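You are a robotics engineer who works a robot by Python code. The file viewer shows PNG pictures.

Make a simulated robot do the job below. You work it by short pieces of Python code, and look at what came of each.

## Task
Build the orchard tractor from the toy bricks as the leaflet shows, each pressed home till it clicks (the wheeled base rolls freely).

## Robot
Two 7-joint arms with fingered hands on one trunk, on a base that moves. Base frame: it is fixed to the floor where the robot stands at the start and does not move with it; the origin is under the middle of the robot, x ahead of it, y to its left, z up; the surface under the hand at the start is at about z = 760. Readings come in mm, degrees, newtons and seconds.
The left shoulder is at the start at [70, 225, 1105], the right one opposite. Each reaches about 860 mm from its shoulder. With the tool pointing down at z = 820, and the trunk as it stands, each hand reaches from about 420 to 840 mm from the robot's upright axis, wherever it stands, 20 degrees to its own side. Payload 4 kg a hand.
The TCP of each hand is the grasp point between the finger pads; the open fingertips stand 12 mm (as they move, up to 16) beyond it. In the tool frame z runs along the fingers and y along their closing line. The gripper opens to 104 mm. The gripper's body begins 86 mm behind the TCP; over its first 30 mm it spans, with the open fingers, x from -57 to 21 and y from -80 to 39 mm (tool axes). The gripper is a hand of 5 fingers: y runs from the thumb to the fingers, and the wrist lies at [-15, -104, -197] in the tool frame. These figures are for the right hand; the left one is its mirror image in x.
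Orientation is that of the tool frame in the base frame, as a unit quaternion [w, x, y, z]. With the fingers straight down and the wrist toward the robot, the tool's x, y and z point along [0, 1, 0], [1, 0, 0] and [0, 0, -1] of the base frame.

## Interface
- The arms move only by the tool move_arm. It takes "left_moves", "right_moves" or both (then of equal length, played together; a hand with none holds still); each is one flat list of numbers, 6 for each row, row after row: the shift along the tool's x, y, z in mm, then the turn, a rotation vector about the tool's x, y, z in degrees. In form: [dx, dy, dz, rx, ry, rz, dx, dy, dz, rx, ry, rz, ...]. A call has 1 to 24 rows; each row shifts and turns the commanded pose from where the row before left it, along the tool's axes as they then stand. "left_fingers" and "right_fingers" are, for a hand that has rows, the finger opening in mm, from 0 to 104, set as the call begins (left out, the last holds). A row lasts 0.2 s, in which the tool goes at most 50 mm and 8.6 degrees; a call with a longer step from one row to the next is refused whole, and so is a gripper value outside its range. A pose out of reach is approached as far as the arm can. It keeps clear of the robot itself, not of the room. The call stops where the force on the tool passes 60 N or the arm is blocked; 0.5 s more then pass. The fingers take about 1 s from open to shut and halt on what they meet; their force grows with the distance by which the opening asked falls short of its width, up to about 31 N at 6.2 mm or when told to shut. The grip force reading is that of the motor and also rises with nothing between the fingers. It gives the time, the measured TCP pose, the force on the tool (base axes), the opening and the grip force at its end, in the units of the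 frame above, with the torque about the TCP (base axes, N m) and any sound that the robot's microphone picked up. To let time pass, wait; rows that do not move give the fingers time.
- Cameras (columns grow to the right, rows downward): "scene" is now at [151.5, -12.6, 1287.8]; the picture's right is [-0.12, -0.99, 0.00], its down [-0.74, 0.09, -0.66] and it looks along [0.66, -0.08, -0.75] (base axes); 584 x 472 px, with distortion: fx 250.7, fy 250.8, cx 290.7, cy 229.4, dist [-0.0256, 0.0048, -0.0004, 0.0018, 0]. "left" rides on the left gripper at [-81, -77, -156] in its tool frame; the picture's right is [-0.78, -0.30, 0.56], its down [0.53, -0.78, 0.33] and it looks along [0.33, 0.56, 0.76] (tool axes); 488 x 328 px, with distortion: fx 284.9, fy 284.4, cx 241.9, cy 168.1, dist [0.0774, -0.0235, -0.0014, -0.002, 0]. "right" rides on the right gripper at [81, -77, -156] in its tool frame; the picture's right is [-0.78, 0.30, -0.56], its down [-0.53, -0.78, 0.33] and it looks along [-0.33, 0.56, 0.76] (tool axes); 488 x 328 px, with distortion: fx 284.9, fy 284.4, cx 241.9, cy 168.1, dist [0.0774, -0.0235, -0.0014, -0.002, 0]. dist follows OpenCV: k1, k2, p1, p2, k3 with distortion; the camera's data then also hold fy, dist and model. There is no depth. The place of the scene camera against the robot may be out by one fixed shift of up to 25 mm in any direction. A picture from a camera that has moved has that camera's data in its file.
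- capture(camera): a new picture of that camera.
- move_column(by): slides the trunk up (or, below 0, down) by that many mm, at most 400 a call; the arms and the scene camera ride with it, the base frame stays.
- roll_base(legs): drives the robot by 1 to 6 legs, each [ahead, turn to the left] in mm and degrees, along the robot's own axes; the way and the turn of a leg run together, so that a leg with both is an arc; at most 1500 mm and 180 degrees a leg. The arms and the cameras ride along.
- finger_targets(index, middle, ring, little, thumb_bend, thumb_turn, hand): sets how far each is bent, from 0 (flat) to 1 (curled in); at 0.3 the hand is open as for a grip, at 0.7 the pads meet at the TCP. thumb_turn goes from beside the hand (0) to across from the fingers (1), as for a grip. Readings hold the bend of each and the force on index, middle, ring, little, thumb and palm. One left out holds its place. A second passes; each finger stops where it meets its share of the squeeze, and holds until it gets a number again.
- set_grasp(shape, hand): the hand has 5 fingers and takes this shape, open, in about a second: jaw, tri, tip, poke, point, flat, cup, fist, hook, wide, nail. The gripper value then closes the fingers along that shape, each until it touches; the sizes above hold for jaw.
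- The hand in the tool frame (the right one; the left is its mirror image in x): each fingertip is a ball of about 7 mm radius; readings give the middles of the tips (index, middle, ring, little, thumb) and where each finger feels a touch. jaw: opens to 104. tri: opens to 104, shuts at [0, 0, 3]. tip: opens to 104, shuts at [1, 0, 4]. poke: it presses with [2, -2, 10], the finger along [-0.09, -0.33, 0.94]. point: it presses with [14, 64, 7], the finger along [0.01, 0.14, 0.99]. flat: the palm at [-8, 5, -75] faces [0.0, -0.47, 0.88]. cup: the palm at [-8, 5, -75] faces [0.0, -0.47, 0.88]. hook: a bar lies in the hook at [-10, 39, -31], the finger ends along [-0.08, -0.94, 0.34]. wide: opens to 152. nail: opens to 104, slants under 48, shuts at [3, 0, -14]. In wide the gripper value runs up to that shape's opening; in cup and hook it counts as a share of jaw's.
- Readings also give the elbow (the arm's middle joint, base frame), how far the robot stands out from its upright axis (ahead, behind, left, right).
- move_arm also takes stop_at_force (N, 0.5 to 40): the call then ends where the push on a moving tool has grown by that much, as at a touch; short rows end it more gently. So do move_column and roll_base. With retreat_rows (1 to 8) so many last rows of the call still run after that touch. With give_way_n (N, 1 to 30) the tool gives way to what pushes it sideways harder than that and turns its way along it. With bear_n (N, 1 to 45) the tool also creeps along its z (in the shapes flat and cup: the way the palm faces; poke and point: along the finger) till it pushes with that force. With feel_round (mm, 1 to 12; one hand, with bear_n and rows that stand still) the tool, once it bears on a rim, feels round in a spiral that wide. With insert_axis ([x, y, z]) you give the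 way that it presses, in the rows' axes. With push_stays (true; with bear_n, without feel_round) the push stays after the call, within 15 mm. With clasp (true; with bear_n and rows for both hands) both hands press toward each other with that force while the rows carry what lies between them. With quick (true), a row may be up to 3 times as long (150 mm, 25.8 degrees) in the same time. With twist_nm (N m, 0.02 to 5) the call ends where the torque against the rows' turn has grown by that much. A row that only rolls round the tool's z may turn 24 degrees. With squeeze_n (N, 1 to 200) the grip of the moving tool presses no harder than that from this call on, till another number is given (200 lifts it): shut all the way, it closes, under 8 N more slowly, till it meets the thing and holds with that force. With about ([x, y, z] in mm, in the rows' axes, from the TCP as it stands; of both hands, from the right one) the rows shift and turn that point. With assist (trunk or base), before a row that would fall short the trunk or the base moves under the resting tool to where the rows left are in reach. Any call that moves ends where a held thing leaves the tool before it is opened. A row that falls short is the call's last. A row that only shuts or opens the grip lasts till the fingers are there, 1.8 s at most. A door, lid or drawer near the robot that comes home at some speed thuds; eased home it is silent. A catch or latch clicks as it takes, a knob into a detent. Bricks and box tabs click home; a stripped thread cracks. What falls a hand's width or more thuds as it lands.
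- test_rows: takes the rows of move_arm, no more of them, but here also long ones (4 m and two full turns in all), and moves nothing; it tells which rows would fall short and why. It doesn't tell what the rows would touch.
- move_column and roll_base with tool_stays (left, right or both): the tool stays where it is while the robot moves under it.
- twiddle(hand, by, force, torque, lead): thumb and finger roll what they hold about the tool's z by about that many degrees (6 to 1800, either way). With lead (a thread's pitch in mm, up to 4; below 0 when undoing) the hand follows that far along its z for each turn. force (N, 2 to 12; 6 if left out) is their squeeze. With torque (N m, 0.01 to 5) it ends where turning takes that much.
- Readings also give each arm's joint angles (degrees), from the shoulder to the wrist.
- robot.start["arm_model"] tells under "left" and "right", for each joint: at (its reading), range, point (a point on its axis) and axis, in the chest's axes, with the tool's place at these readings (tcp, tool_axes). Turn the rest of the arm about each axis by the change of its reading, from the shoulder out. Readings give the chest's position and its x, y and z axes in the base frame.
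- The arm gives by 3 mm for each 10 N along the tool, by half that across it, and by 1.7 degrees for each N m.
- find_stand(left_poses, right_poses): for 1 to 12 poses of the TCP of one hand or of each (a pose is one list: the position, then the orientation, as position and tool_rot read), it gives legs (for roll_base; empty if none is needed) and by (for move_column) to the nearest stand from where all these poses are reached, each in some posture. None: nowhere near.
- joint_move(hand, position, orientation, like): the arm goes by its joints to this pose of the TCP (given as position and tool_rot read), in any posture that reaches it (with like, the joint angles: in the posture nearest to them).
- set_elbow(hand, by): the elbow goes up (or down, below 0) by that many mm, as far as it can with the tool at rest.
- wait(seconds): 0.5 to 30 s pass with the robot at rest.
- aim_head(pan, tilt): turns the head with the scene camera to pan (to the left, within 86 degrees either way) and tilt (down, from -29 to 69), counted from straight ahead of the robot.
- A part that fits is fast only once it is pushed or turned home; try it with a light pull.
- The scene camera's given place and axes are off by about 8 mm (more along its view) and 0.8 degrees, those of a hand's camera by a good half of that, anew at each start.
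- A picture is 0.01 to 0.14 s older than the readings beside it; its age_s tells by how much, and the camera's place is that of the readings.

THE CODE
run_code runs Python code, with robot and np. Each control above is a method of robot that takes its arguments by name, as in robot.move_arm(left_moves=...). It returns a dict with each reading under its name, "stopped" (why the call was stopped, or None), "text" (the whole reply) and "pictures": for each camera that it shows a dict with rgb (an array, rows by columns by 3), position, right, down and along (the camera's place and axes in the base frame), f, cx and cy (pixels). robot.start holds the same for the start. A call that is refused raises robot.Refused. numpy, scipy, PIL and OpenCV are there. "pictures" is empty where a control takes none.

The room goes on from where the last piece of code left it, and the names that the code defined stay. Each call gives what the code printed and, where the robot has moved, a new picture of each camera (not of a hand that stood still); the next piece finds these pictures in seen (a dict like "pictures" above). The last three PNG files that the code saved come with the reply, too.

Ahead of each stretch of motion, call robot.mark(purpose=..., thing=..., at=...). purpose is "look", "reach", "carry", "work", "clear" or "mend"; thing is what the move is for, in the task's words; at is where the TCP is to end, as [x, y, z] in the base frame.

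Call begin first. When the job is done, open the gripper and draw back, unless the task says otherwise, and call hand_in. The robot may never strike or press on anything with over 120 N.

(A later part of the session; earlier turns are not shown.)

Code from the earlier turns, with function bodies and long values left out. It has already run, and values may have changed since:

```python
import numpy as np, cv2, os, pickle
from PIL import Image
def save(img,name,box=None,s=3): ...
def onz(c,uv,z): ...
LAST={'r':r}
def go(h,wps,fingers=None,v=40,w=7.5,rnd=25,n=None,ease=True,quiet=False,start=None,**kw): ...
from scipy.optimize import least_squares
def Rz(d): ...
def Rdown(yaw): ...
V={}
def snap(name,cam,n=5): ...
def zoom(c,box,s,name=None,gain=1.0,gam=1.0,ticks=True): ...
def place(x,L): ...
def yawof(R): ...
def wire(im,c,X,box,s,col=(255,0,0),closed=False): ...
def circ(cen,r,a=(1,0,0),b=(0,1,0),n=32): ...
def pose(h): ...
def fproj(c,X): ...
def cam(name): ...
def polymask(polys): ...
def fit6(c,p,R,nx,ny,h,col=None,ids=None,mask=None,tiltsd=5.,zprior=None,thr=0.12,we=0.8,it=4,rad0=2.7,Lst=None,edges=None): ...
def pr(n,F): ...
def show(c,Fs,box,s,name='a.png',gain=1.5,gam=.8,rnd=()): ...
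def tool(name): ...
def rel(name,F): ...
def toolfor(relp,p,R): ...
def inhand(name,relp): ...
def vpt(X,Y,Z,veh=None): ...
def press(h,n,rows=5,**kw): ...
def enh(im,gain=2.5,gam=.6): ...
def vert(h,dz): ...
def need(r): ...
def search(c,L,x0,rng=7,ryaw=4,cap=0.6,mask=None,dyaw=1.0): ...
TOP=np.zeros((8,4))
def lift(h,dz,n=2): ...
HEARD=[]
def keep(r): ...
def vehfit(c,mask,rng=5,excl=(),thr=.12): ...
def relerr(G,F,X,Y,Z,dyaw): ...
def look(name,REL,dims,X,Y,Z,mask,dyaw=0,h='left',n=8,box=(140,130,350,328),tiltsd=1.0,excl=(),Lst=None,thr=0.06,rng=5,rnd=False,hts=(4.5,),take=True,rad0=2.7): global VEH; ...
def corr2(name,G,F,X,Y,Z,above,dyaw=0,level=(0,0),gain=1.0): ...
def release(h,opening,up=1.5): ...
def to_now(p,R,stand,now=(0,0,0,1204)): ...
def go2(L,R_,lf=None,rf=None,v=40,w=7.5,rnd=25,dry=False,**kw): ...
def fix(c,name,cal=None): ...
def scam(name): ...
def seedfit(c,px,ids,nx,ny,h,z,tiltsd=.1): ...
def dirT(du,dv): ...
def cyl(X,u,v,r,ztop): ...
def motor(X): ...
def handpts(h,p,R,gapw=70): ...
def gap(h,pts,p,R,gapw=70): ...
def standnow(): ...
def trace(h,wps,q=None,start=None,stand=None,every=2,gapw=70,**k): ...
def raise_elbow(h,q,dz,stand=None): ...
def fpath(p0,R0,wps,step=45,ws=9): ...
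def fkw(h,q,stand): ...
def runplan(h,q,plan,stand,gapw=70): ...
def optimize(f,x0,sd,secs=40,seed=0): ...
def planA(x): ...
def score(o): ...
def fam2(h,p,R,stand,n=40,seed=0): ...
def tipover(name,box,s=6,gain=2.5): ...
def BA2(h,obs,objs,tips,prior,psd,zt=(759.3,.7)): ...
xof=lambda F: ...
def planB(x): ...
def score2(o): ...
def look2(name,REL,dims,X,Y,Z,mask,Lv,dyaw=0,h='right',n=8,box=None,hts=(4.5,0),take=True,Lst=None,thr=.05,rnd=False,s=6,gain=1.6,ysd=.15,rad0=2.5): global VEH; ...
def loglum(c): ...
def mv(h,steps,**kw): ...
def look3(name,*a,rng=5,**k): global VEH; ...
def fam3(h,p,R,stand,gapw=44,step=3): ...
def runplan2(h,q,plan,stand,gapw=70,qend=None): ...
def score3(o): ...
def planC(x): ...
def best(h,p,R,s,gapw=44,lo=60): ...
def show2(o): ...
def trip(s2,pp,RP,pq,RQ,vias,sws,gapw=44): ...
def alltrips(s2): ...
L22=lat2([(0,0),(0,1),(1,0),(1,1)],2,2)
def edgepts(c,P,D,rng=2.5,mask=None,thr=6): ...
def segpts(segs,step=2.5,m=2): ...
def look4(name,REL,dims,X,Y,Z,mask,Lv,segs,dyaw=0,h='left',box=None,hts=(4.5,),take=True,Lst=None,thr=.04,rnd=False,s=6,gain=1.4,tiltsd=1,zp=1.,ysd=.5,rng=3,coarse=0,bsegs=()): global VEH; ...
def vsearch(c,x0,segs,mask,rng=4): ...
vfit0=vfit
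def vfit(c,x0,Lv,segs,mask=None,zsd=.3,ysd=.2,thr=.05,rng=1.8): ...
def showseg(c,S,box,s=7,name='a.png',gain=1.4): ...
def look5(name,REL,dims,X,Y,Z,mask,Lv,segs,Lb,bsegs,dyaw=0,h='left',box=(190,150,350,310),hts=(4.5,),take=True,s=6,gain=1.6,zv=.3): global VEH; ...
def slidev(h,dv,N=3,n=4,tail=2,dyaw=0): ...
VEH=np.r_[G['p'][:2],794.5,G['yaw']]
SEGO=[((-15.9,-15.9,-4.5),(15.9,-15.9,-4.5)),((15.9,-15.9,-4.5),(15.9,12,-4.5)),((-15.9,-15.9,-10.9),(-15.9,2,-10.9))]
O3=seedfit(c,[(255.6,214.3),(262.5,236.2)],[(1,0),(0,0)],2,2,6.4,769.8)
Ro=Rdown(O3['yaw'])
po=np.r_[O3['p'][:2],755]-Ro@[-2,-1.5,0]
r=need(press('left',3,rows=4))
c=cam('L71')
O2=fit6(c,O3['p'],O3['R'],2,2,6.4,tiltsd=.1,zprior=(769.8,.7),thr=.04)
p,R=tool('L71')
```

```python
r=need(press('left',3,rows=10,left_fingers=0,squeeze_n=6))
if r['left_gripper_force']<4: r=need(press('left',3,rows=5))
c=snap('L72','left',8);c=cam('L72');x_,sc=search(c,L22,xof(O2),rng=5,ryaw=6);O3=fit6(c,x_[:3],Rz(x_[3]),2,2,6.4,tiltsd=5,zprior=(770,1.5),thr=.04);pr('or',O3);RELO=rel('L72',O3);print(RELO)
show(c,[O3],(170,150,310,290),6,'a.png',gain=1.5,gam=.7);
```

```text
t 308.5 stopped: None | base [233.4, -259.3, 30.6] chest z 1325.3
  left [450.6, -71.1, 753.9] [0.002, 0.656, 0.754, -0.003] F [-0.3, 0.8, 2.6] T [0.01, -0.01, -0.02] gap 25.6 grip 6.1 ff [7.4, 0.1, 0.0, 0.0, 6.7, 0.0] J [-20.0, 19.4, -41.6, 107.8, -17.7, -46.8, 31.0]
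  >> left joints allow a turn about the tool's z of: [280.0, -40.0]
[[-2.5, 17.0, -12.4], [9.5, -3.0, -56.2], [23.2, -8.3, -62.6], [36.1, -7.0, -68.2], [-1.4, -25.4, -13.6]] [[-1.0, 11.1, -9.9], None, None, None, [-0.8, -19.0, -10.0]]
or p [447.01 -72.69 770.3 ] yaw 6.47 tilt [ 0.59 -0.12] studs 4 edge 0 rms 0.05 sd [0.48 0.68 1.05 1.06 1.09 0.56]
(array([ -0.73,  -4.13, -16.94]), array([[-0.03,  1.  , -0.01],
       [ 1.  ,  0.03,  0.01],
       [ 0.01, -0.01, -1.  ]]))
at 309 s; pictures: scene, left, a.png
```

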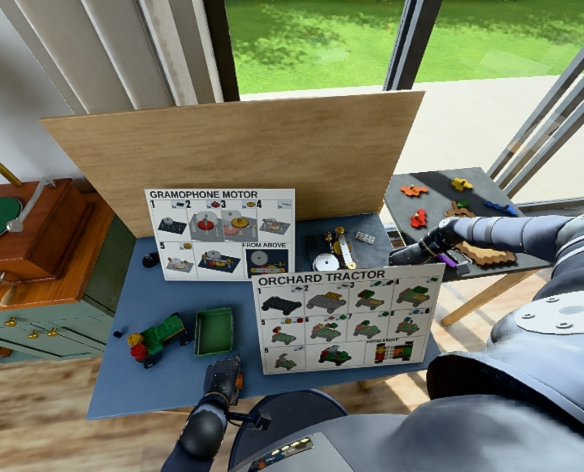

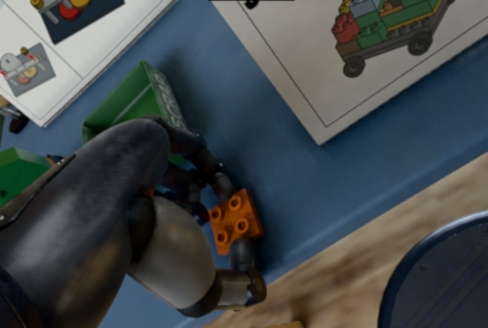

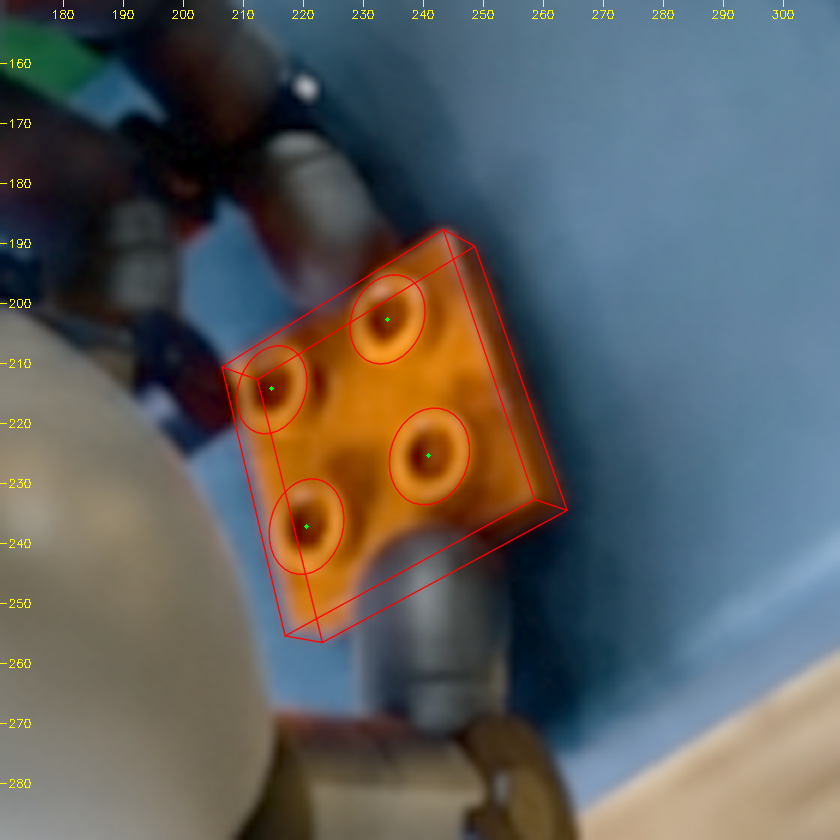

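```python
pV,RV=toolfor(RELO,vpt(16,0,32),Rz(VEH[3]+90));p,R=pose('left');print(pV,yawof(RV))
robot.mark(purpose='carry',thing='orange 2x2 plate',at=[float(k) for k in pV])
r=need(keep(robot.move_arm(left_moves=vert('left',8)*3)));print(r['left_finger_gap'],r['left_finger forces'])
assert r['left_finger_gap']>22
wps=[(p+[5,15,85],R),(pV+[-25,-25,42],RV),(pV+[0,0,28],RV)];trace('left',wps,every=0,gapw=32)
r=need(go('left',wps,v=30,rnd=15))
LMN=polymask([[(228,238),(256,236),(268,270),(266,305),(215,328),(0,328),(0,205),(120,118),(165,118),(230,160),(238,190),(222,202),(204,196),(207,225),(215,268),(230,268)]])
F,G,Fs=look('L73',RELO,(2,2,6.4),16,0,25.6,LMN,dyaw=90,h='left',box=(180,130,360,328),hts=(),rng=6,thr=.04,tiltsd=3);print(rel('L73',F))
```

```text
[540.87 142.94 809.6 ] 41.47770148632694
25.4 [6.4, 0.0, 0.0, 0.0, 6.3, 0.0]
min gaps (arm, hand, motor) [170  51 322] max err 0.3
t 312.1 stopped: None | base [233.4, -259.3, 30.6] chest z 1324.7
  left [541.0, 141.2, 839.6] [0.006, 0.412, 0.911, 0.003] F [0.7, 0.1, -0.4] T [-0.01, 0.0, 0.0] gap 24.7 grip 5.5 ff [6.6, 0.1, 0.0, 0.0, 6.6, 0.0] J [-2.9, 15.8, -20.1, 107.8, -7.6, -68.0, 37.2]
  >> left joints allow a turn about the tool's z of: [240.0, -50.0]
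veh p [528.95 151.85 796.91] yaw -50.00 tilt [0.35 0.14] studs 6 edge 0 rms 0.09 sd [0.23 0.38 0.95 0.29 0.25 0.3 ]
FREE [-0.21 -1.39 26.6 ] yaw -0.86 tilt [ 7.12 -1.02] n 4 rms 0.10 sdz 1.4 | by hand pose height 27.9
(array([ -1.46,  -4.2 , -15.54]), array([[-0.04,  0.99, -0.13],
       [ 1.  ,  0.04, -0.  ],
       [ 0.  , -0.13, -0.99]]))
at 312 s; pictures: scene, left, a.png
```

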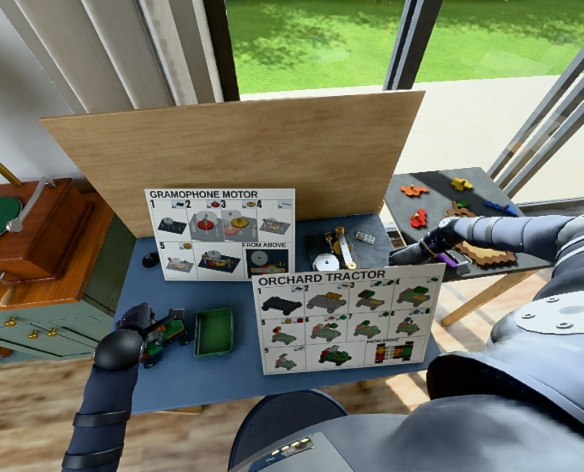

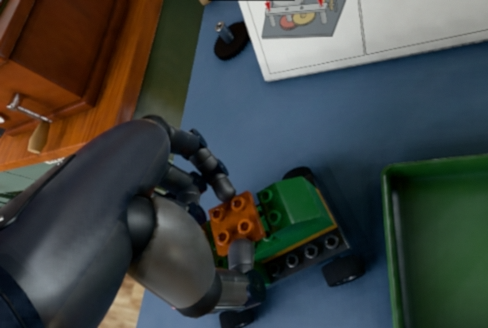

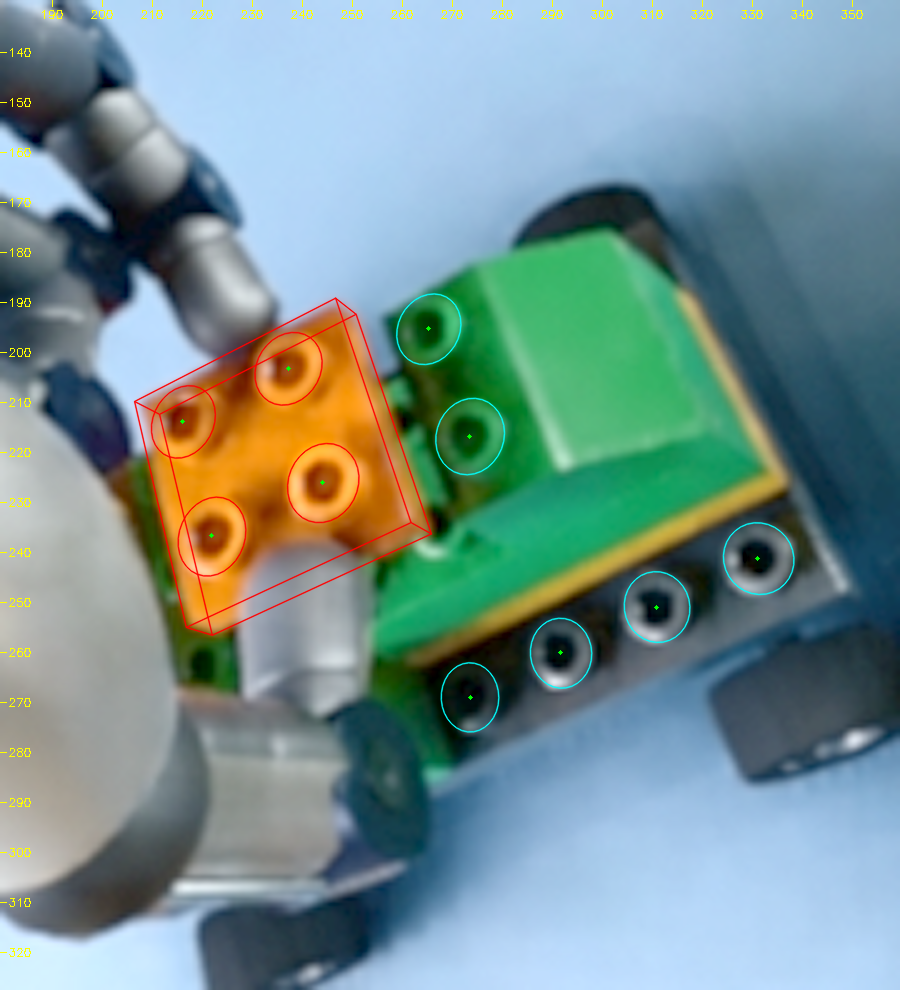

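```python
c=cam('L73');F=fit6(c,F['p'],F['R'],2,2,6.4,tiltsd=8,zprior=(inhand('L73',RELO)[0][2]-.3,1),thr=.04);print(relerr(G,F,16,0,25.6,90));RELO=rel('L73',F);print(RELO)
VEH[2]=795.5
s,t=corr2('L73',G,F,16-1.6,0,25.6,9,dyaw=90)
r=need(go('left',[t],v=8,start=s))
BOXO=(190,150,350,310)
F,G,Fs=look('L74',RELO,(2,2,6.4),16,0,25.6,LMN,dyaw=90,h='left',box=BOXO,hts=(),rng=4,thr=.04,tiltsd=3);print(rel('L74',F))
```

```text
(array([ 0.03, -1.82, 27.22]), np.float64(-0.5742240272829804), array([ 7.65, -0.48]))
(array([ -1.81,  -4.52, -16.15]), array([[-0.03,  0.99, -0.14],
       [ 1.  ,  0.03,  0.01],
       [ 0.01, -0.14, -0.99]]))
t 313.2 stopped: None | base [233.4, -259.3, 30.6] chest z 1324.7
  left [542.0, 145.2, 820.8] [0.006, 0.404, 0.915, 0.003] F [-0.3, -0.2, -0.2] T [-0.01, 0.02, 0.0] gap 24.7 grip 6.2 ff [6.7, 0.0, 0.1, 0.0, 6.6, 0.0] J [-3.1, 14.9, -20.1, 104.3, -9.2, -65.0, 38.6]
  >> left joints allow a turn about the tool's z of: [230.0, -50.0]
veh p [527.56 152.18 795.56] yaw -50.00 tilt [ 0. -0.] studs 3 edge 0 rms 0.02 sd [0.34 0.61 1.4  0.4  0.4  0.41]
FREE [-0.88  1.64  8.81] yaw 0.51 tilt [ 7.8  -0.31] n 4 rms 0.11 sdz 1.4 | by hand pose height 9.1
(array([ -1.72,  -4.38, -15.85]), array([[-0.03,  0.99, -0.14],
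       [ 1.  ,  0.03,  0.  ],
       [ 0.  , -0.14, -0.99]]))
at 313 s; pictures: scene, left, a.png
```

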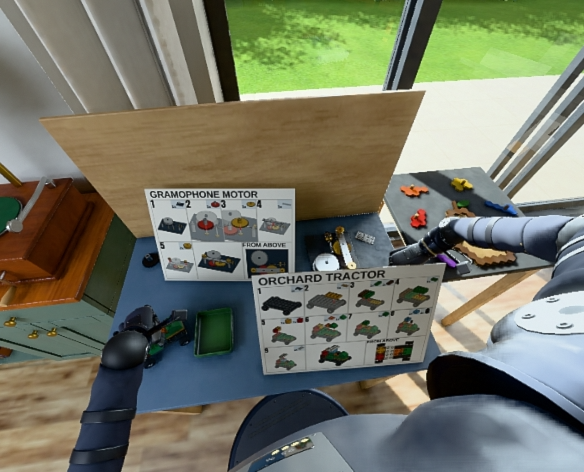

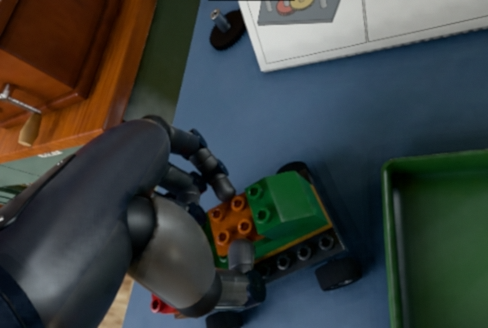

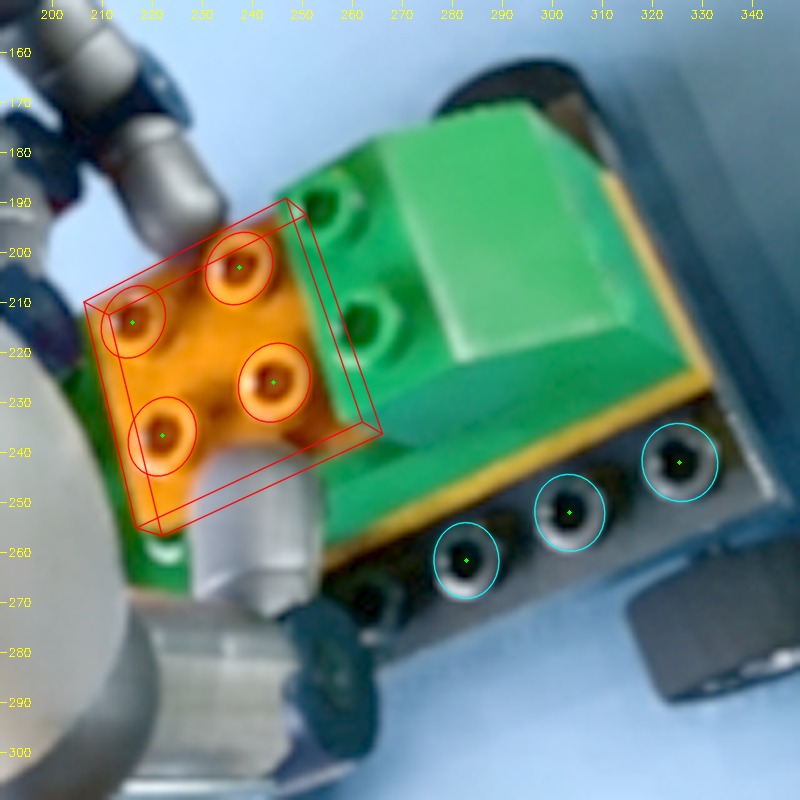

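```python
LVO=[(56,-24,0),(40,-24,0),(24,-24,0),(40,-8,44.8),(40,8,44.8)]
F,G,Fs=look4('L74',RELO,(2,2,6.4),16,0,25.6,LMN,LVO,[],dyaw=90,box=BOXO,hts=(),take=False,tiltsd=3,ysd=.3,s=5)
G=vfit0(cam('L74'),VEH,LVO,[],None,zsd=1.5,ysd=.3);print(relerr(G,F,16,0,25.6,90))
```

```text
veh [527.64 152.2  795.61 -50.04] moved [0.04 0.07 0.11] studs 5 rms 0.10 edge 0 rms 0.00 sd [0.18 0.18 0.3  0.22]
FREE [-0.78  1.46  8.95] yaw 0.56 tilt [ 7.73 -0.22] n 4 rms 0.11 | by hand pose [-0.82  1.37  9.05]
veh [527.65 152.02 795.99 -50.08] moved [ 0.15 -0.1   0.49] studs 5 rms 0.07 edge 0 rms 0.00 sd [0.17 0.31 0.58 0.22]
(array([-0.93,  1.57,  8.57]), np.float64(0.6002947110501395), array([ 7.73, -0.22]))
at 313 s; pictures: a.png
```

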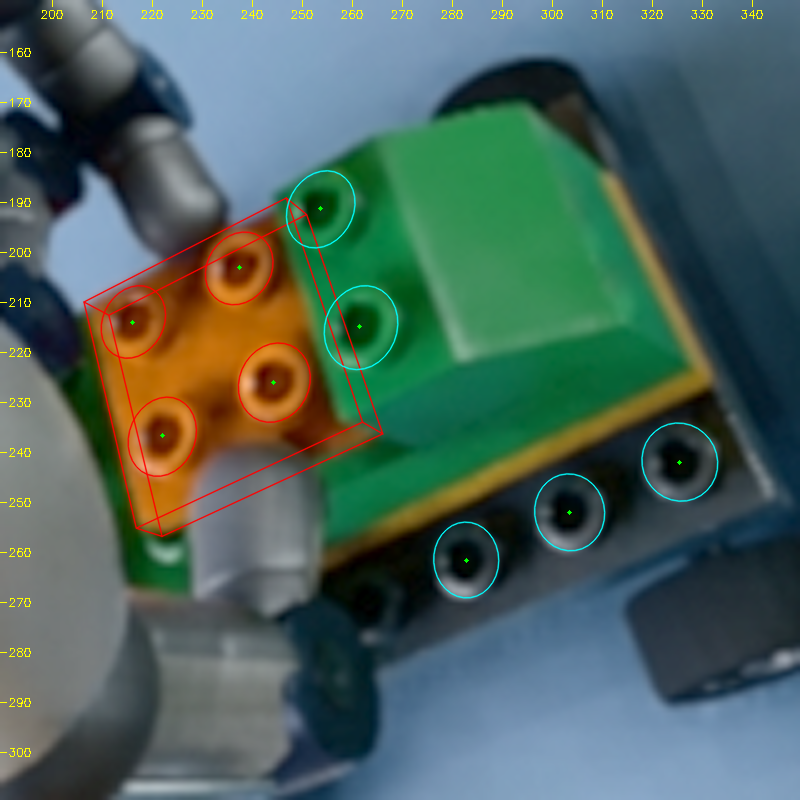

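```python
robot.mark(purpose='work',thing='orange 2x2 plate: seat and press home',at=[float(k) for k in pV])
mv('left',[(0,-.7,-1,-.3),(0,-.6,-1,-.3)])
p=pose('left')[0];r=need(press('left',3,rows=5));print(pose('left')[0]-p)
F,G,Fs=look4('L75',RELO,(2,2,6.4),16,0,25.6,LMN,LVO,[],dyaw=90,box=BOXO,hts=(4.5,3.5),tiltsd=8,ysd=.3,s=5,coarse=3)
```

```text
moved [ 0.75 -1.64 -1.73] F [0.1, -0.3, -0.1] thumb [-1.4, -25.3, -14.1]
t 315.0 stopped: None | base [233.4, -259.3, 30.6] chest z 1324.7
  left [540.6, 143.9, 814.6] [0.007, 0.408, 0.913, 0.004] F [-0.3, -0.6, 2.4] T [-0.02, 0.0, -0.02] gap 25.1 grip 5.7 ff [7.6, 0.1, 0.0, 0.0, 8.3, 0.0] J [-3.5, 15.1, -20.2, 103.7, -9.1, -63.8, 38.5]
  >> left joints allow a turn about the tool's z of: [230.0, -50.0]
[[-2.5, 17.0, -12.4], [9.6, -1.8, -59.3], [24.9, -4.8, -66.0], [36.7, -6.0, -69.1], [-1.4, -25.3, -14.1]] [[0.4, 12.3, -8.2], None, None, None, [0.0, -19.1, -8.7]]
[-0.08  0.16 -3.31]
coarse [0.  0.5 0. ]
veh [527.73 152.44 795.78 -49.93] moved [-0.12 -0.28  0.28] studs 5 rms 0.17 edge 0 rms 0.00 sd [0.19 0.25 0.4  0.24]
FREE [-0.4  -0.01  3.3 ] yaw 0.66 tilt [ 1.89 -0.74] n 4 rms 0.06 | by hand pose [-0.17 -0.49  3.83]
  if at 4.5: [ 0.64 -0.78  4.5 ] yaw 0.46 tilt [ 0.23 -0.11] rms 0.17
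  if at 3.5: [ 0.04 -0.25  3.5 ] yaw 0.41 tilt [ 0.29 -0.17] rms 0.15
at 315 s; pictures: scene, left, a.png
```

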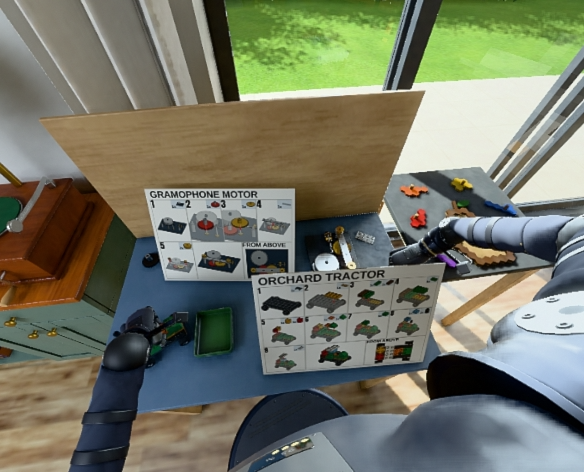

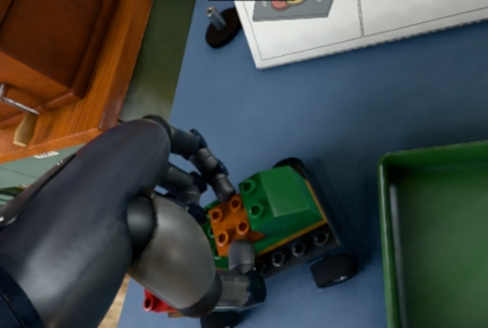

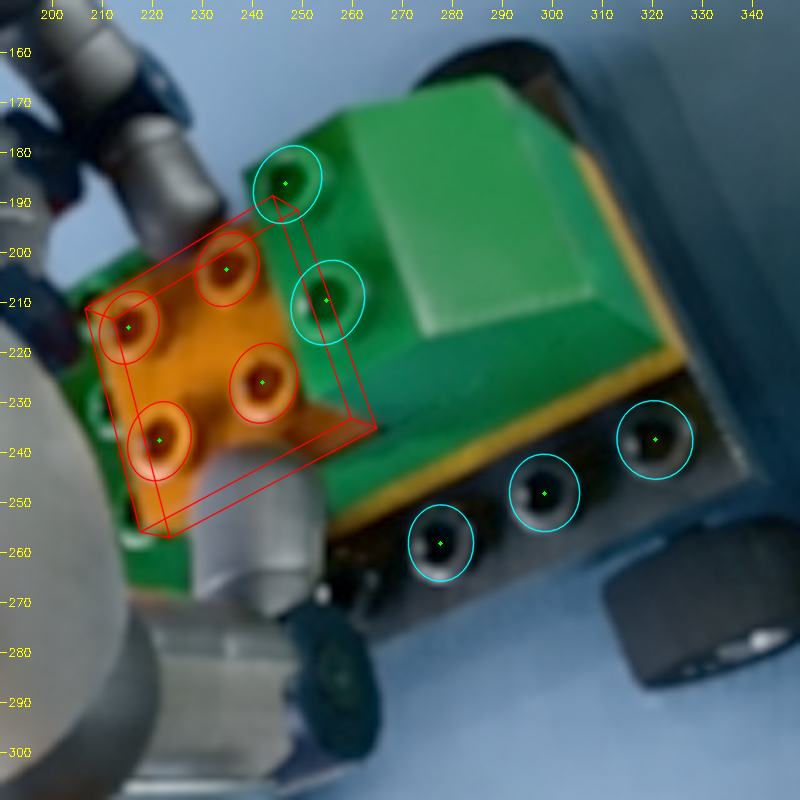

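```python
p=pose('left')[0];r=need(press('left',3,rows=2,left_fingers=0,squeeze_n=14));r=press('left',16,rows=7);print(pose('left')[0]-p)
F,G,Fs=look4('L76',RELO,(2,2,6.4),16,0,25.6,LMN,LVO,[],dyaw=90,box=BOXO,hts=(2,0),tiltsd=8,ysd=.3,s=5,coarse=5,zp=3)
```

```text
t 315.7 stopped: None | base [233.4, -259.3, 30.6] chest z 1324.7
  left [540.7, 143.4, 815.1] [0.007, 0.408, 0.913, 0.004] F [-0.3, 0.7, 4.1] T [-0.04, 0.03, 0.01] gap 23.4 grip 13.8 ff [15.5, 0.0, 0.1, 0.0, 17.3, 0.0] J [-3.5, 15.0, -20.2, 103.8, -9.1, -63.9, 38.5]
  >> left joints allow a turn about the tool's z of: [230.0, -50.0]
[[-2.5, 17.0, -12.4], [8.8, -2.1, -58.2], [24.7, -5.0, -65.4], [36.7, -6.0, -69.1], [-2.0, -23.5, -12.9]] [[1.0, 12.0, -8.6], None, None, None, [0.2, -18.8, -8.5]]
t 317.4 stopped: None | base [233.4, -259.3, 30.6] chest z 1324.7
  left [541.0, 142.6, 811.1] [0.008, 0.409, 0.913, 0.006] F [-2.6, -1.6, 14.9] T [-0.1, 0.12, 0.03] gap 25.0 grip 13.7 ff [18.6, 0.1, 0.0, 0.1, 24.5, 0.0] J [-3.5, 14.8, -20.3, 102.7, -9.4, -62.8, 38.7]
  >> left joints allow a turn about the tool's z of: [230.0, -50.0]
[[-3.2, 17.4, -14.2], [9.3, -1.9, -59.0], [25.0, -5.3, -66.0], [36.7, -6.0, -69.1], [-1.0, -24.1, -13.8]] [[0.9, 13.0, -8.9], None, None, None, [1.3, -18.5, -8.4]]
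[ 0.14 -0.79 -4.11]
coarse [0.5 0.  0. ]
veh [527.93 152.   795.65 -50.01] moved [-0.04 -0.13  0.15] studs 5 rms 0.14 edge 0 rms 0.00 sd [0.19 0.2  0.31 0.23]
FREE [-0.32  0.02  0.26] yaw 0.43 tilt [ 0.93 -0.47] n 4 rms 0.09 | by hand pose [ 0.05 -0.76 -0.16]
  if at 2.0: [ 0.89 -1.02  2.  ] yaw 0.38 tilt [0.02 0.02] rms 0.13
  if at 0.0: [-0.31  0.08  0.  ] yaw 0.34 tilt [ 0.16 -0.12] rms 0.12
at 317 s; pictures: scene, left, a.png
```

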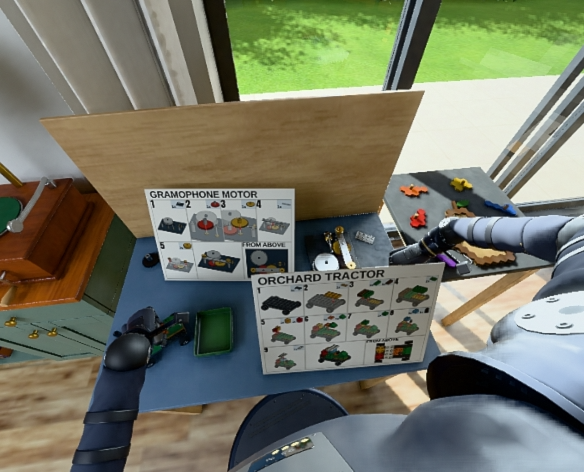

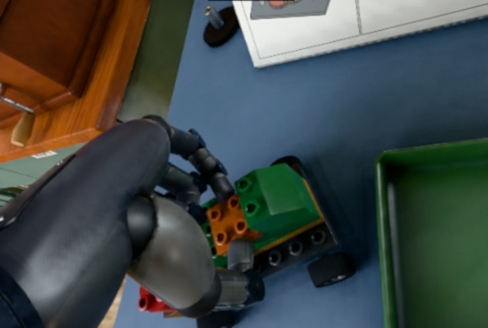

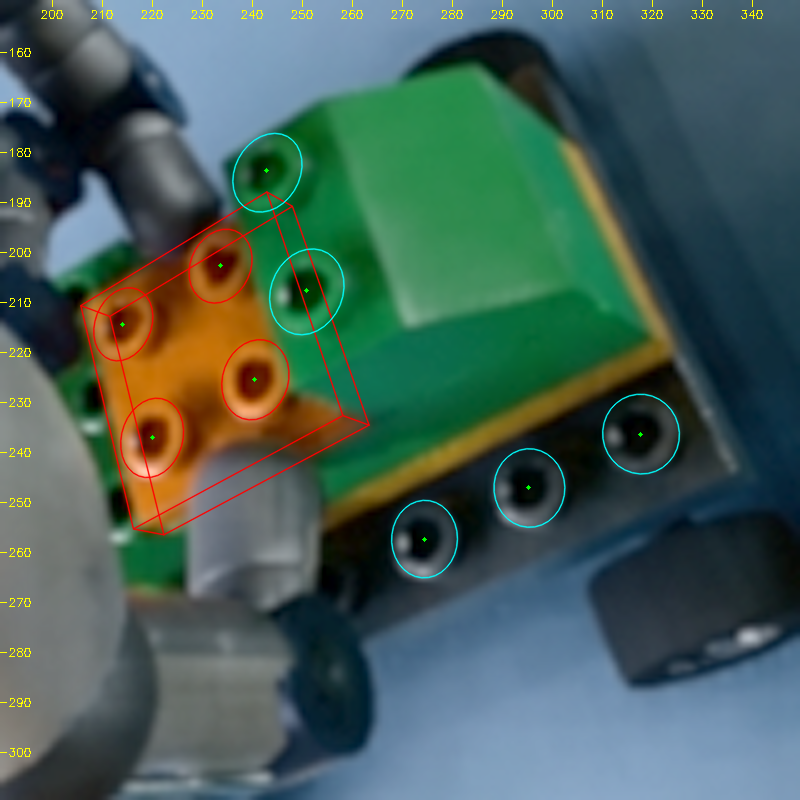

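```python
p=pose('left')[0];r=press('left',23,rows=6);print(pose('left')[0]-p)
F,G,Fs=look4('L77',RELO,(2,2,6.4),16,0,25.6,LMN,LVO,[],dyaw=90,box=BOXO,hts=(1,0),tiltsd=8,ysd=.3,s=5,coarse=5,zp=3)
```

```text
!!! 318.7 heard: click
t 318.7 stopped: None | base [233.4, -259.3, 30.6] chest z 1324.8
  left [539.9, 140.1, 809.7] [0.01, 0.41, 0.912, 0.006] F [-6.8, -4.6, 22.8] T [-0.06, 0.17, -0.03] gap 25.9 grip 14.0 ff [20.2, 0.0, 0.0, 0.0, 33.0, 0.0] J [-3.5, 14.7, -20.3, 102.2, -9.5, -62.1, 38.7]
  >> left joints allow a turn about the tool's z of: [230.0, -50.0]
  >> heard: click
[[-2.4, 17.6, -13.8], [9.3, -1.9, -59.0], [25.0, -5.3, -66.0], [36.7, -6.0, -69.1], [-1.0, -23.6, -15.1]] [[-0.3, 13.0, -9.3], None, None, None, [2.3, -17.4, -8.8]]
[-0.37 -2.37 -1.55]
coarse [ 1.5 -0.5  0. ]
veh [528.25 150.26 795.89 -49.98] moved [ 0.05 -0.37  0.39] studs 5 rms 0.18 edge 0 rms 0.00 sd [0.18 0.29 0.46 0.23]
FREE [ 0.5  -4.73 -2.17] yaw 5.38 tilt [7.59 1.58] n 2 rms 0.01 | by hand pose [ 0.06 -1.72 -1.96]
  if at 1.0: [ 4.13 -6.62  1.  ] yaw 5.08 tilt [0.01 0.27] rms 0.39
  if at 0.0: [ 3.63 -6.07 -0.  ] yaw 4.76 tilt [0.01 0.26] rms 0.33
at 319 s; pictures: scene, a.png
```

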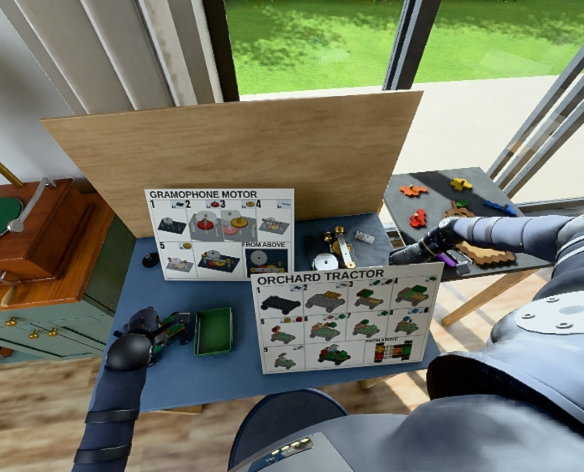

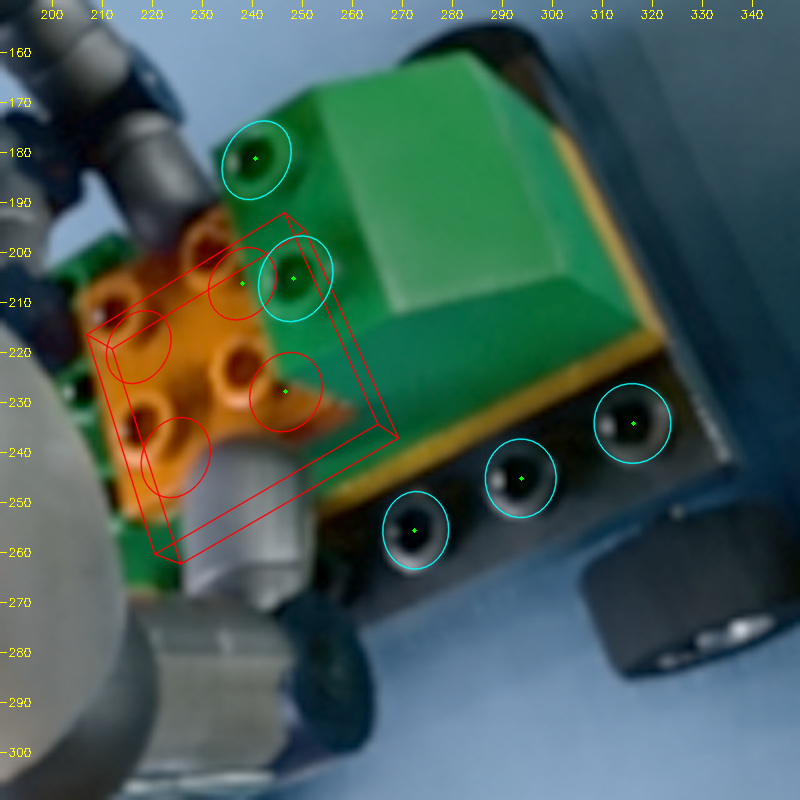

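```python
TOP[4:6,1:3]=32
p,R=pose('left')
robot.mark(purpose='clear',thing='orange 2x2 plate',at=[float(k) for k in p+[0,0,50]])
release('left',42)
lift('left',54,n=3)
c=snap('L78','left',8);c=cam('L78');G=vehfit(c,LMN,rng=5,thr=.05);pr('veh',G);VEH=np.r_[G['p'][:2],795.3,G['yaw']]
im=zoom(c,(150,150,380,328),5,gain=1.5,gam=.7)
for l in G['L']:wire(im,c,G['p']+circ(l,4.8)@G['R'].T,(150,150,380,328),5,(0,255,255))
Image.fromarray(im).save('a.png')
zoom(cam('R26'),(75,60,125,110),12,'b.png',gain=3,gam=.6);zoom(cam('R14'),(170,92,220,142),12,'c.png',gain=3,gam=.6);
```

```text
t 319.9 stopped: None | base [233.5, -259.3, 30.6] chest z 1324.6
  left [540.8, 142.5, 811.3] [0.005, 0.409, 0.912, 0.002] F [-1.6, -0.8, 1.4] T [-0.07, 0.08, 0.01] gap 22.8 grip 14.1 ff [16.9, 0.0, 0.0, 0.0, 16.9, 0.0] J [-3.5, 14.9, -20.1, 103.1, -9.1, -63.4, 38.3]
  >> left joints allow a turn about the tool's z of: [230.0, -50.0]
[[-2.4, 17.6, -13.8], [9.3, -1.9, -59.0], [25.0, -5.3, -66.0], [36.7, -6.0, -69.1], [-1.6, -23.0, -13.8]] [[-0.2, 13.8, -9.7], None, None, None, [0.3, -17.5, -9.1]]
!!! 321.8 heard: pop
t 321.8 stopped: None | base [233.4, -259.3, 30.6] chest z 1324.7
  left [542.2, 142.7, 812.9] [0.005, 0.409, 0.912, 0.002] F [-0.2, 0.4, -0.1] T [0.05, 0.0, 0.02] gap 42.8 grip 0.1 ff [0.0, 0.1, 0.0, 0.0, 0.0, 0.0] J [-3.4, 14.8, -20.2, 103.1, -9.1, -63.6, 38.2]
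  >> left joints allow a turn about the tool's z of: [230.0, -50.0]
  >> heard: pop
veh p [528.62 152.19 796.  ] yaw -49.07 tilt [-0.    0.25] studs 12 edge 0 rms 0.18 sd [0.12 0.29 0.52 0.19 0.2  0.15]
at 323 s; pictures: scene, left, a.png, b.png, c.png
```

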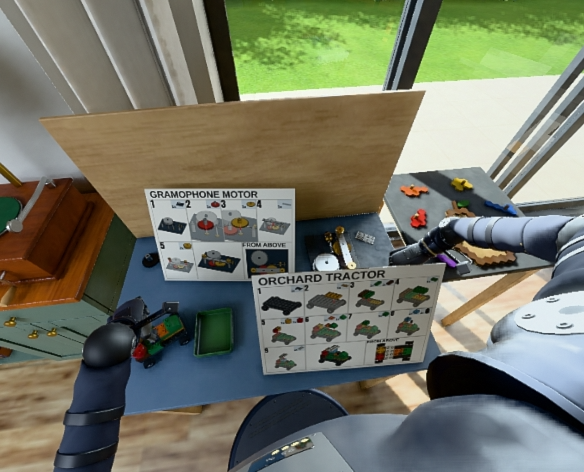

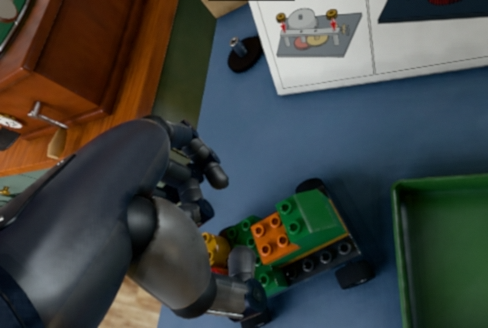

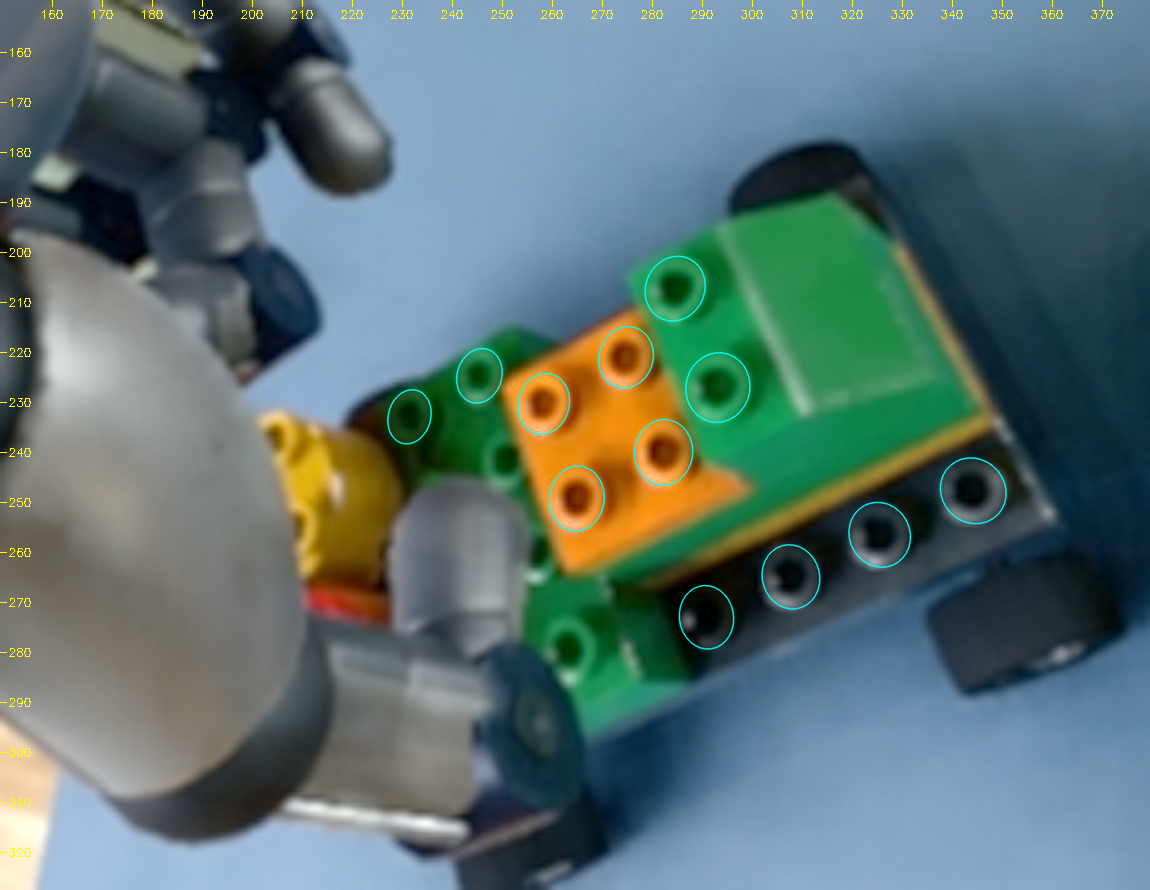

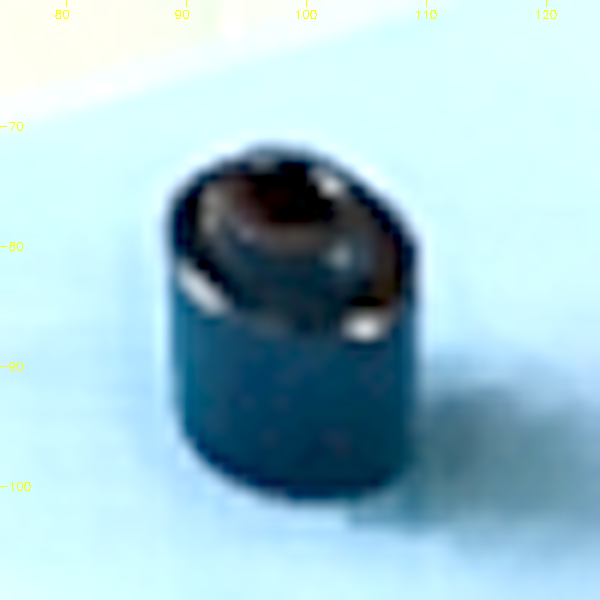

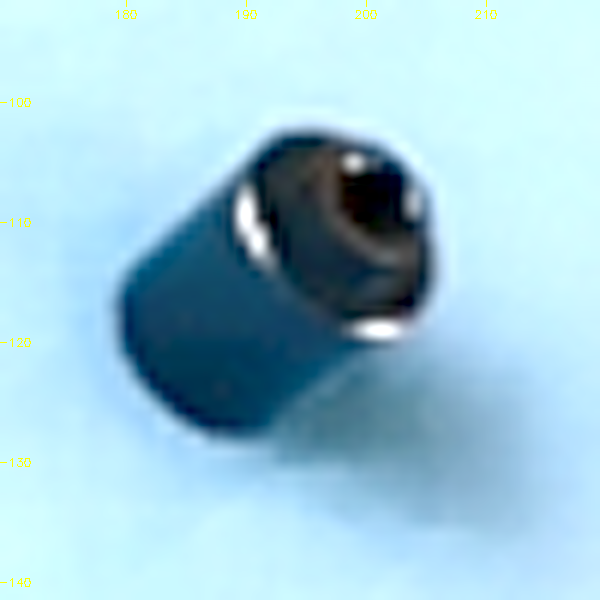

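```python
import inspect
print(list(V.keys())[-12:]);print(HEARD)
c=cam('L78');save(enh(c['rgb'],1.6,.7),'a.png',s=2.5)
snap('S79','scene',n=6);cs=scam('S79');u=fproj(cs,vpt(0,0,20));print(u)
zoom(cs,np.array([int(u[0])-60,int(u[1])-60,int(u[0])+60,int(u[1])+45]),8,name='b.png',gain=1.3,gam=.8)
print(LAST['r']['text'])
print(TOP)
```

```text
['L67', 'L68', 'L69', 'L70', 'L71', 'L72', 'L73', 'L74', 'L75', 'L76', 'L77', 'L78']
[(122.4, 'heard: click'), (191.5, 'heard: click'), (216.4, 'heard: click'), (246.1, 'heard: click'), (269.7, 'heard: click'), (288.8, 'heard: click'), (318.7, 'heard: click'), (321.8, 'heard: pop')]
[157.7  334.99]
t: 322.9
left_position: [542.0, 143.1, 867.2]
left_tool_rot: [0.005, 0.409, 0.912, 0.002]
left_wrist_force: [1.1, -0.1, -0.3]
left_torque: [0.02, -0.01, 0.01]
left_finger_gap: 42.8
left_gripper_force: 0.0
left_shape: nail
left_bend: [0.63, 0.93, 0.95, 0.96, 0.41, 1.0]
left_finger forces: [0.1, 0.1, 0.0, 0.0, 0.1, 0.0]
left_fingertips: [[-1.8, 27.7, -14.1], [8.8, -3.7, -46.8], [24.8, -6.3, -56.2], [36.8, -7.9, -62.3], [-1.1, -29.4, -15.2]]
left_joint angles: [-1.9, 15.4, -19.0, 112.0, -6.7, -73.3, 35.5]
left_elbow: [148.5, 43.1, 1006.1]
right_position: [759.1, -517.4, 779.4]
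right_tool_rot: [-0.065, -0.098, 0.993, -0.01]
right_wrist_force: [-0.2, 0.7, -0.2]
right_torque: [0.03, -0.03, 0.01]
right_finger_gap: 22.4
right_gripper_force: 20.2
right_shape: tri
right_bend: [0.61, 0.61, 1.0, 1.0, 0.59, 1.0]
right_finger forces: [10.6, 9.1, 0.0, 0.1, 19.8, 0.0]
right_fingertips: [[8.2, 18.8, 3.8], [-8.7, 18.8, 4.2], [-25.0, -3.9, -64.8], [-36.8, -4.3, -71.3], [-0.4, -21.9, 3.5]]
right_touch: [[7.8, 13.9, 4.3], [-8.7, 13.8, 4.3], -, -, [0.1, -17.8, 2.5]]
right_joint angles: [24.7, 69.7, -72.9, 60.9, 142.3, -55.7, -115.7]
right_elbow: [617.7, -646.7, 1207.8]
left joints allow a turn about the tool's z of: [240.0, -50.0]
trunk travel left (down, up): [-820.0, 120.0]
robot x, y, heading: [233.4, -259.3, 30.6]
stands out: [534.0, 270.0, 373.0, 664.0]
chest position: [238.3, -259.2, 1324.7]
chest axes: [[0.8615, 0.5078, -0.0001], [-0.5078, 0.8615, 0.0002], [0.0002, -0.0001, 1.0]]
head pan, tilt: [-25.1, 52.1]
[[38.4 38.4 38.4 38.4]
 [38.4 38.4 38.4 38.4]
 [19.2 19.2 19.2 19.2]
 [19.2 19.2 19.2 19.2]
 [ 0.  32.  32.   0. ]
 [ 0.  32.  32.   0. ]
 [ 0.  44.8 44.8  0. ]
 [ 0.  36.  36.   0. ]]
at 323 s; pictures: a.png, b.png
```

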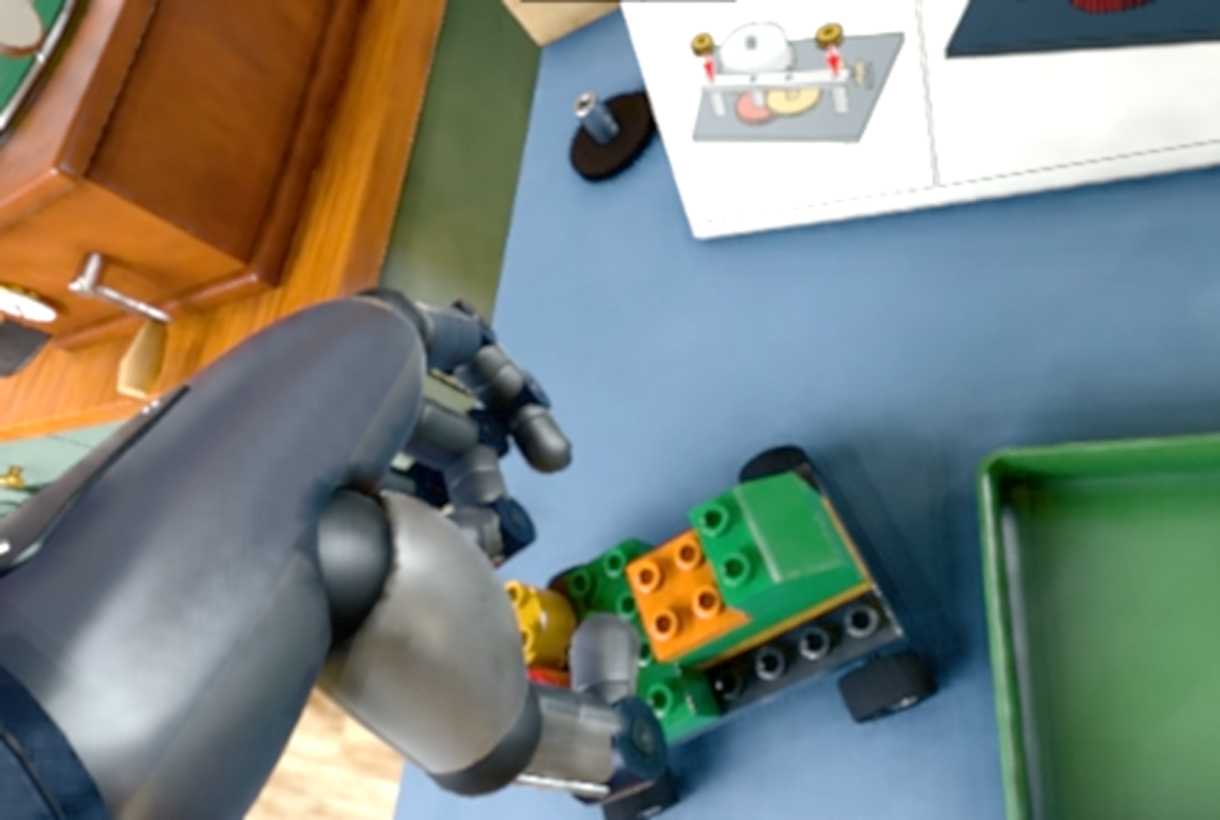

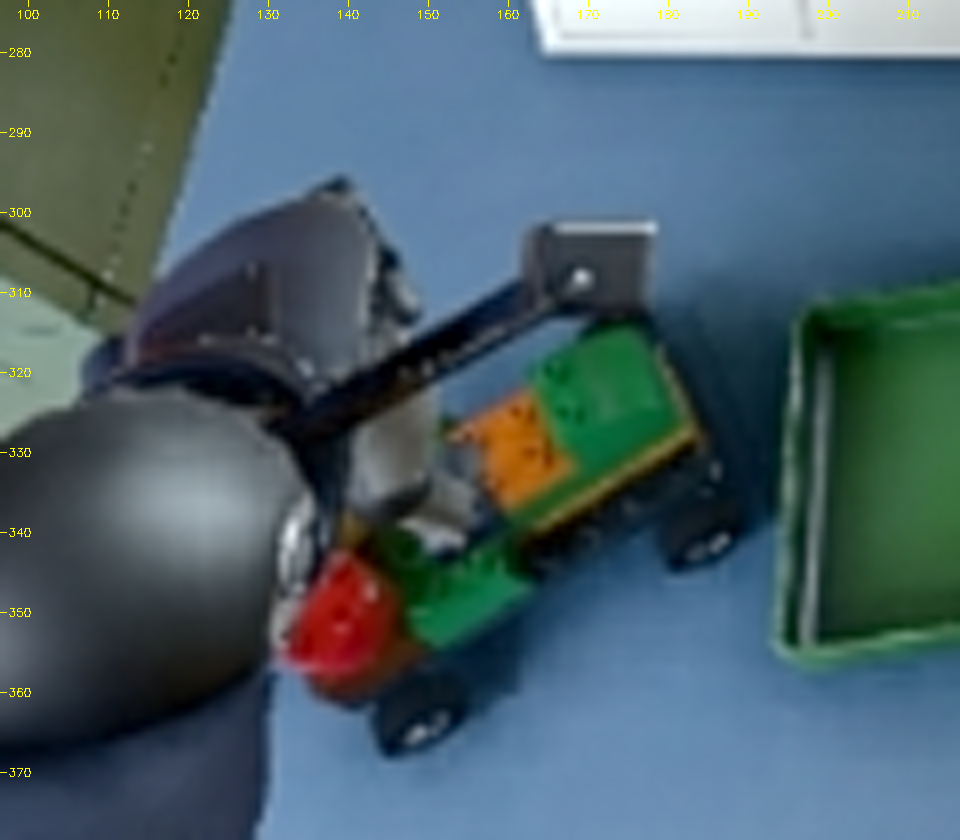

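```python
c=cam('L78')
groups={'deck':[(8,-24,0),(24,-24,0),(40,-24,0)],'greenA':[(-8,-24,19.2),(-8,24,19.2),(-24,24,19.2)],'orange':[(8,8,32),(8,-8,32),(24,8,32),(24,-8,32)],'slope':[(40,8,44.8),(40,-8,44.8)]}
Lall=np.array(sum(groups.values(),[]),float)
G=fit6(c,VEH[:3],Rz(VEH[3]),8,4,9.6,Lst=Lall,thr=.04,tiltsd=.4,rad0=2.2);pr('all',G)
Ls,Us=G['Ls'],G['Us']
def gi(l): 
    for k,v in groups.items():
        if any(np.allclose(l,x) for x in v): return k
gs=[gi(l) for l in Ls]
def f(x):
    L=Ls.copy();L[:,2]+=[{'orange':x[4],'slope':x[5]}.get(g,0) for g in gs]
    return np.r_[((fproj(c,place(x[:4],L))-Us)/.25).ravel(),(x[2]-G['p'][2])/5]
s=least_squares(f,np.r_[G['p'],G['yaw'],0,0]);print(s.x,np.sqrt(np.diag(np.linalg.inv(s.jac.T@s.jac))));print(np.c_[Ls,(s.fun[:-1]*.25).reshape(-1,2)])
box=np.array([200,165,385,300]);im=zoom(c,box,6,gain=1.6,gam=.7)
for l in Lall:wire(im,c,G['p']+circ(l,4.8)@G['R'].T,box,6,(0,255,255))
Image.fromarray(im).save('a.png')
zoom(c,np.array([240,190,360,285]),9,name='b.png',gain=1.6,gam=.7)
```

```text
all p [528.67 152.06 796.16] yaw -49.04 tilt [-0.1   0.27] studs 12 edge 0 rms 0.16 sd [0.13 0.31 0.55 0.19 0.21 0.17]
[528.62 152.23 795.74 -49.02   0.64   0.52] [0.07 0.25 0.49 0.14 0.27 0.35]
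[[  8.   -24.     0.    -0.49  -0.19]
 [ 24.   -24.     0.     0.02   0.09]
 [ 40.   -24.     0.     0.1   -0.02]
 [ -8.   -24.    19.2    0.02   0.17]
 [ -8.    24.    19.2    0.17  -0.03]
 [-24.    24.    19.2    0.06   0.25]
 [  8.     8.    32.     0.05  -0.04]
 [  8.    -8.    32.    -0.12   0.01]
 [ 24.     8.    32.     0.18  -0.13]
 [ 24.    -8.    32.    -0.04  -0.02]
 [ 40.     8.    44.8   -0.12  -0.07]
 [ 40.    -8.    44.8    0.15   0.  ]]
at 323 s; pictures: a.png, b.png
```

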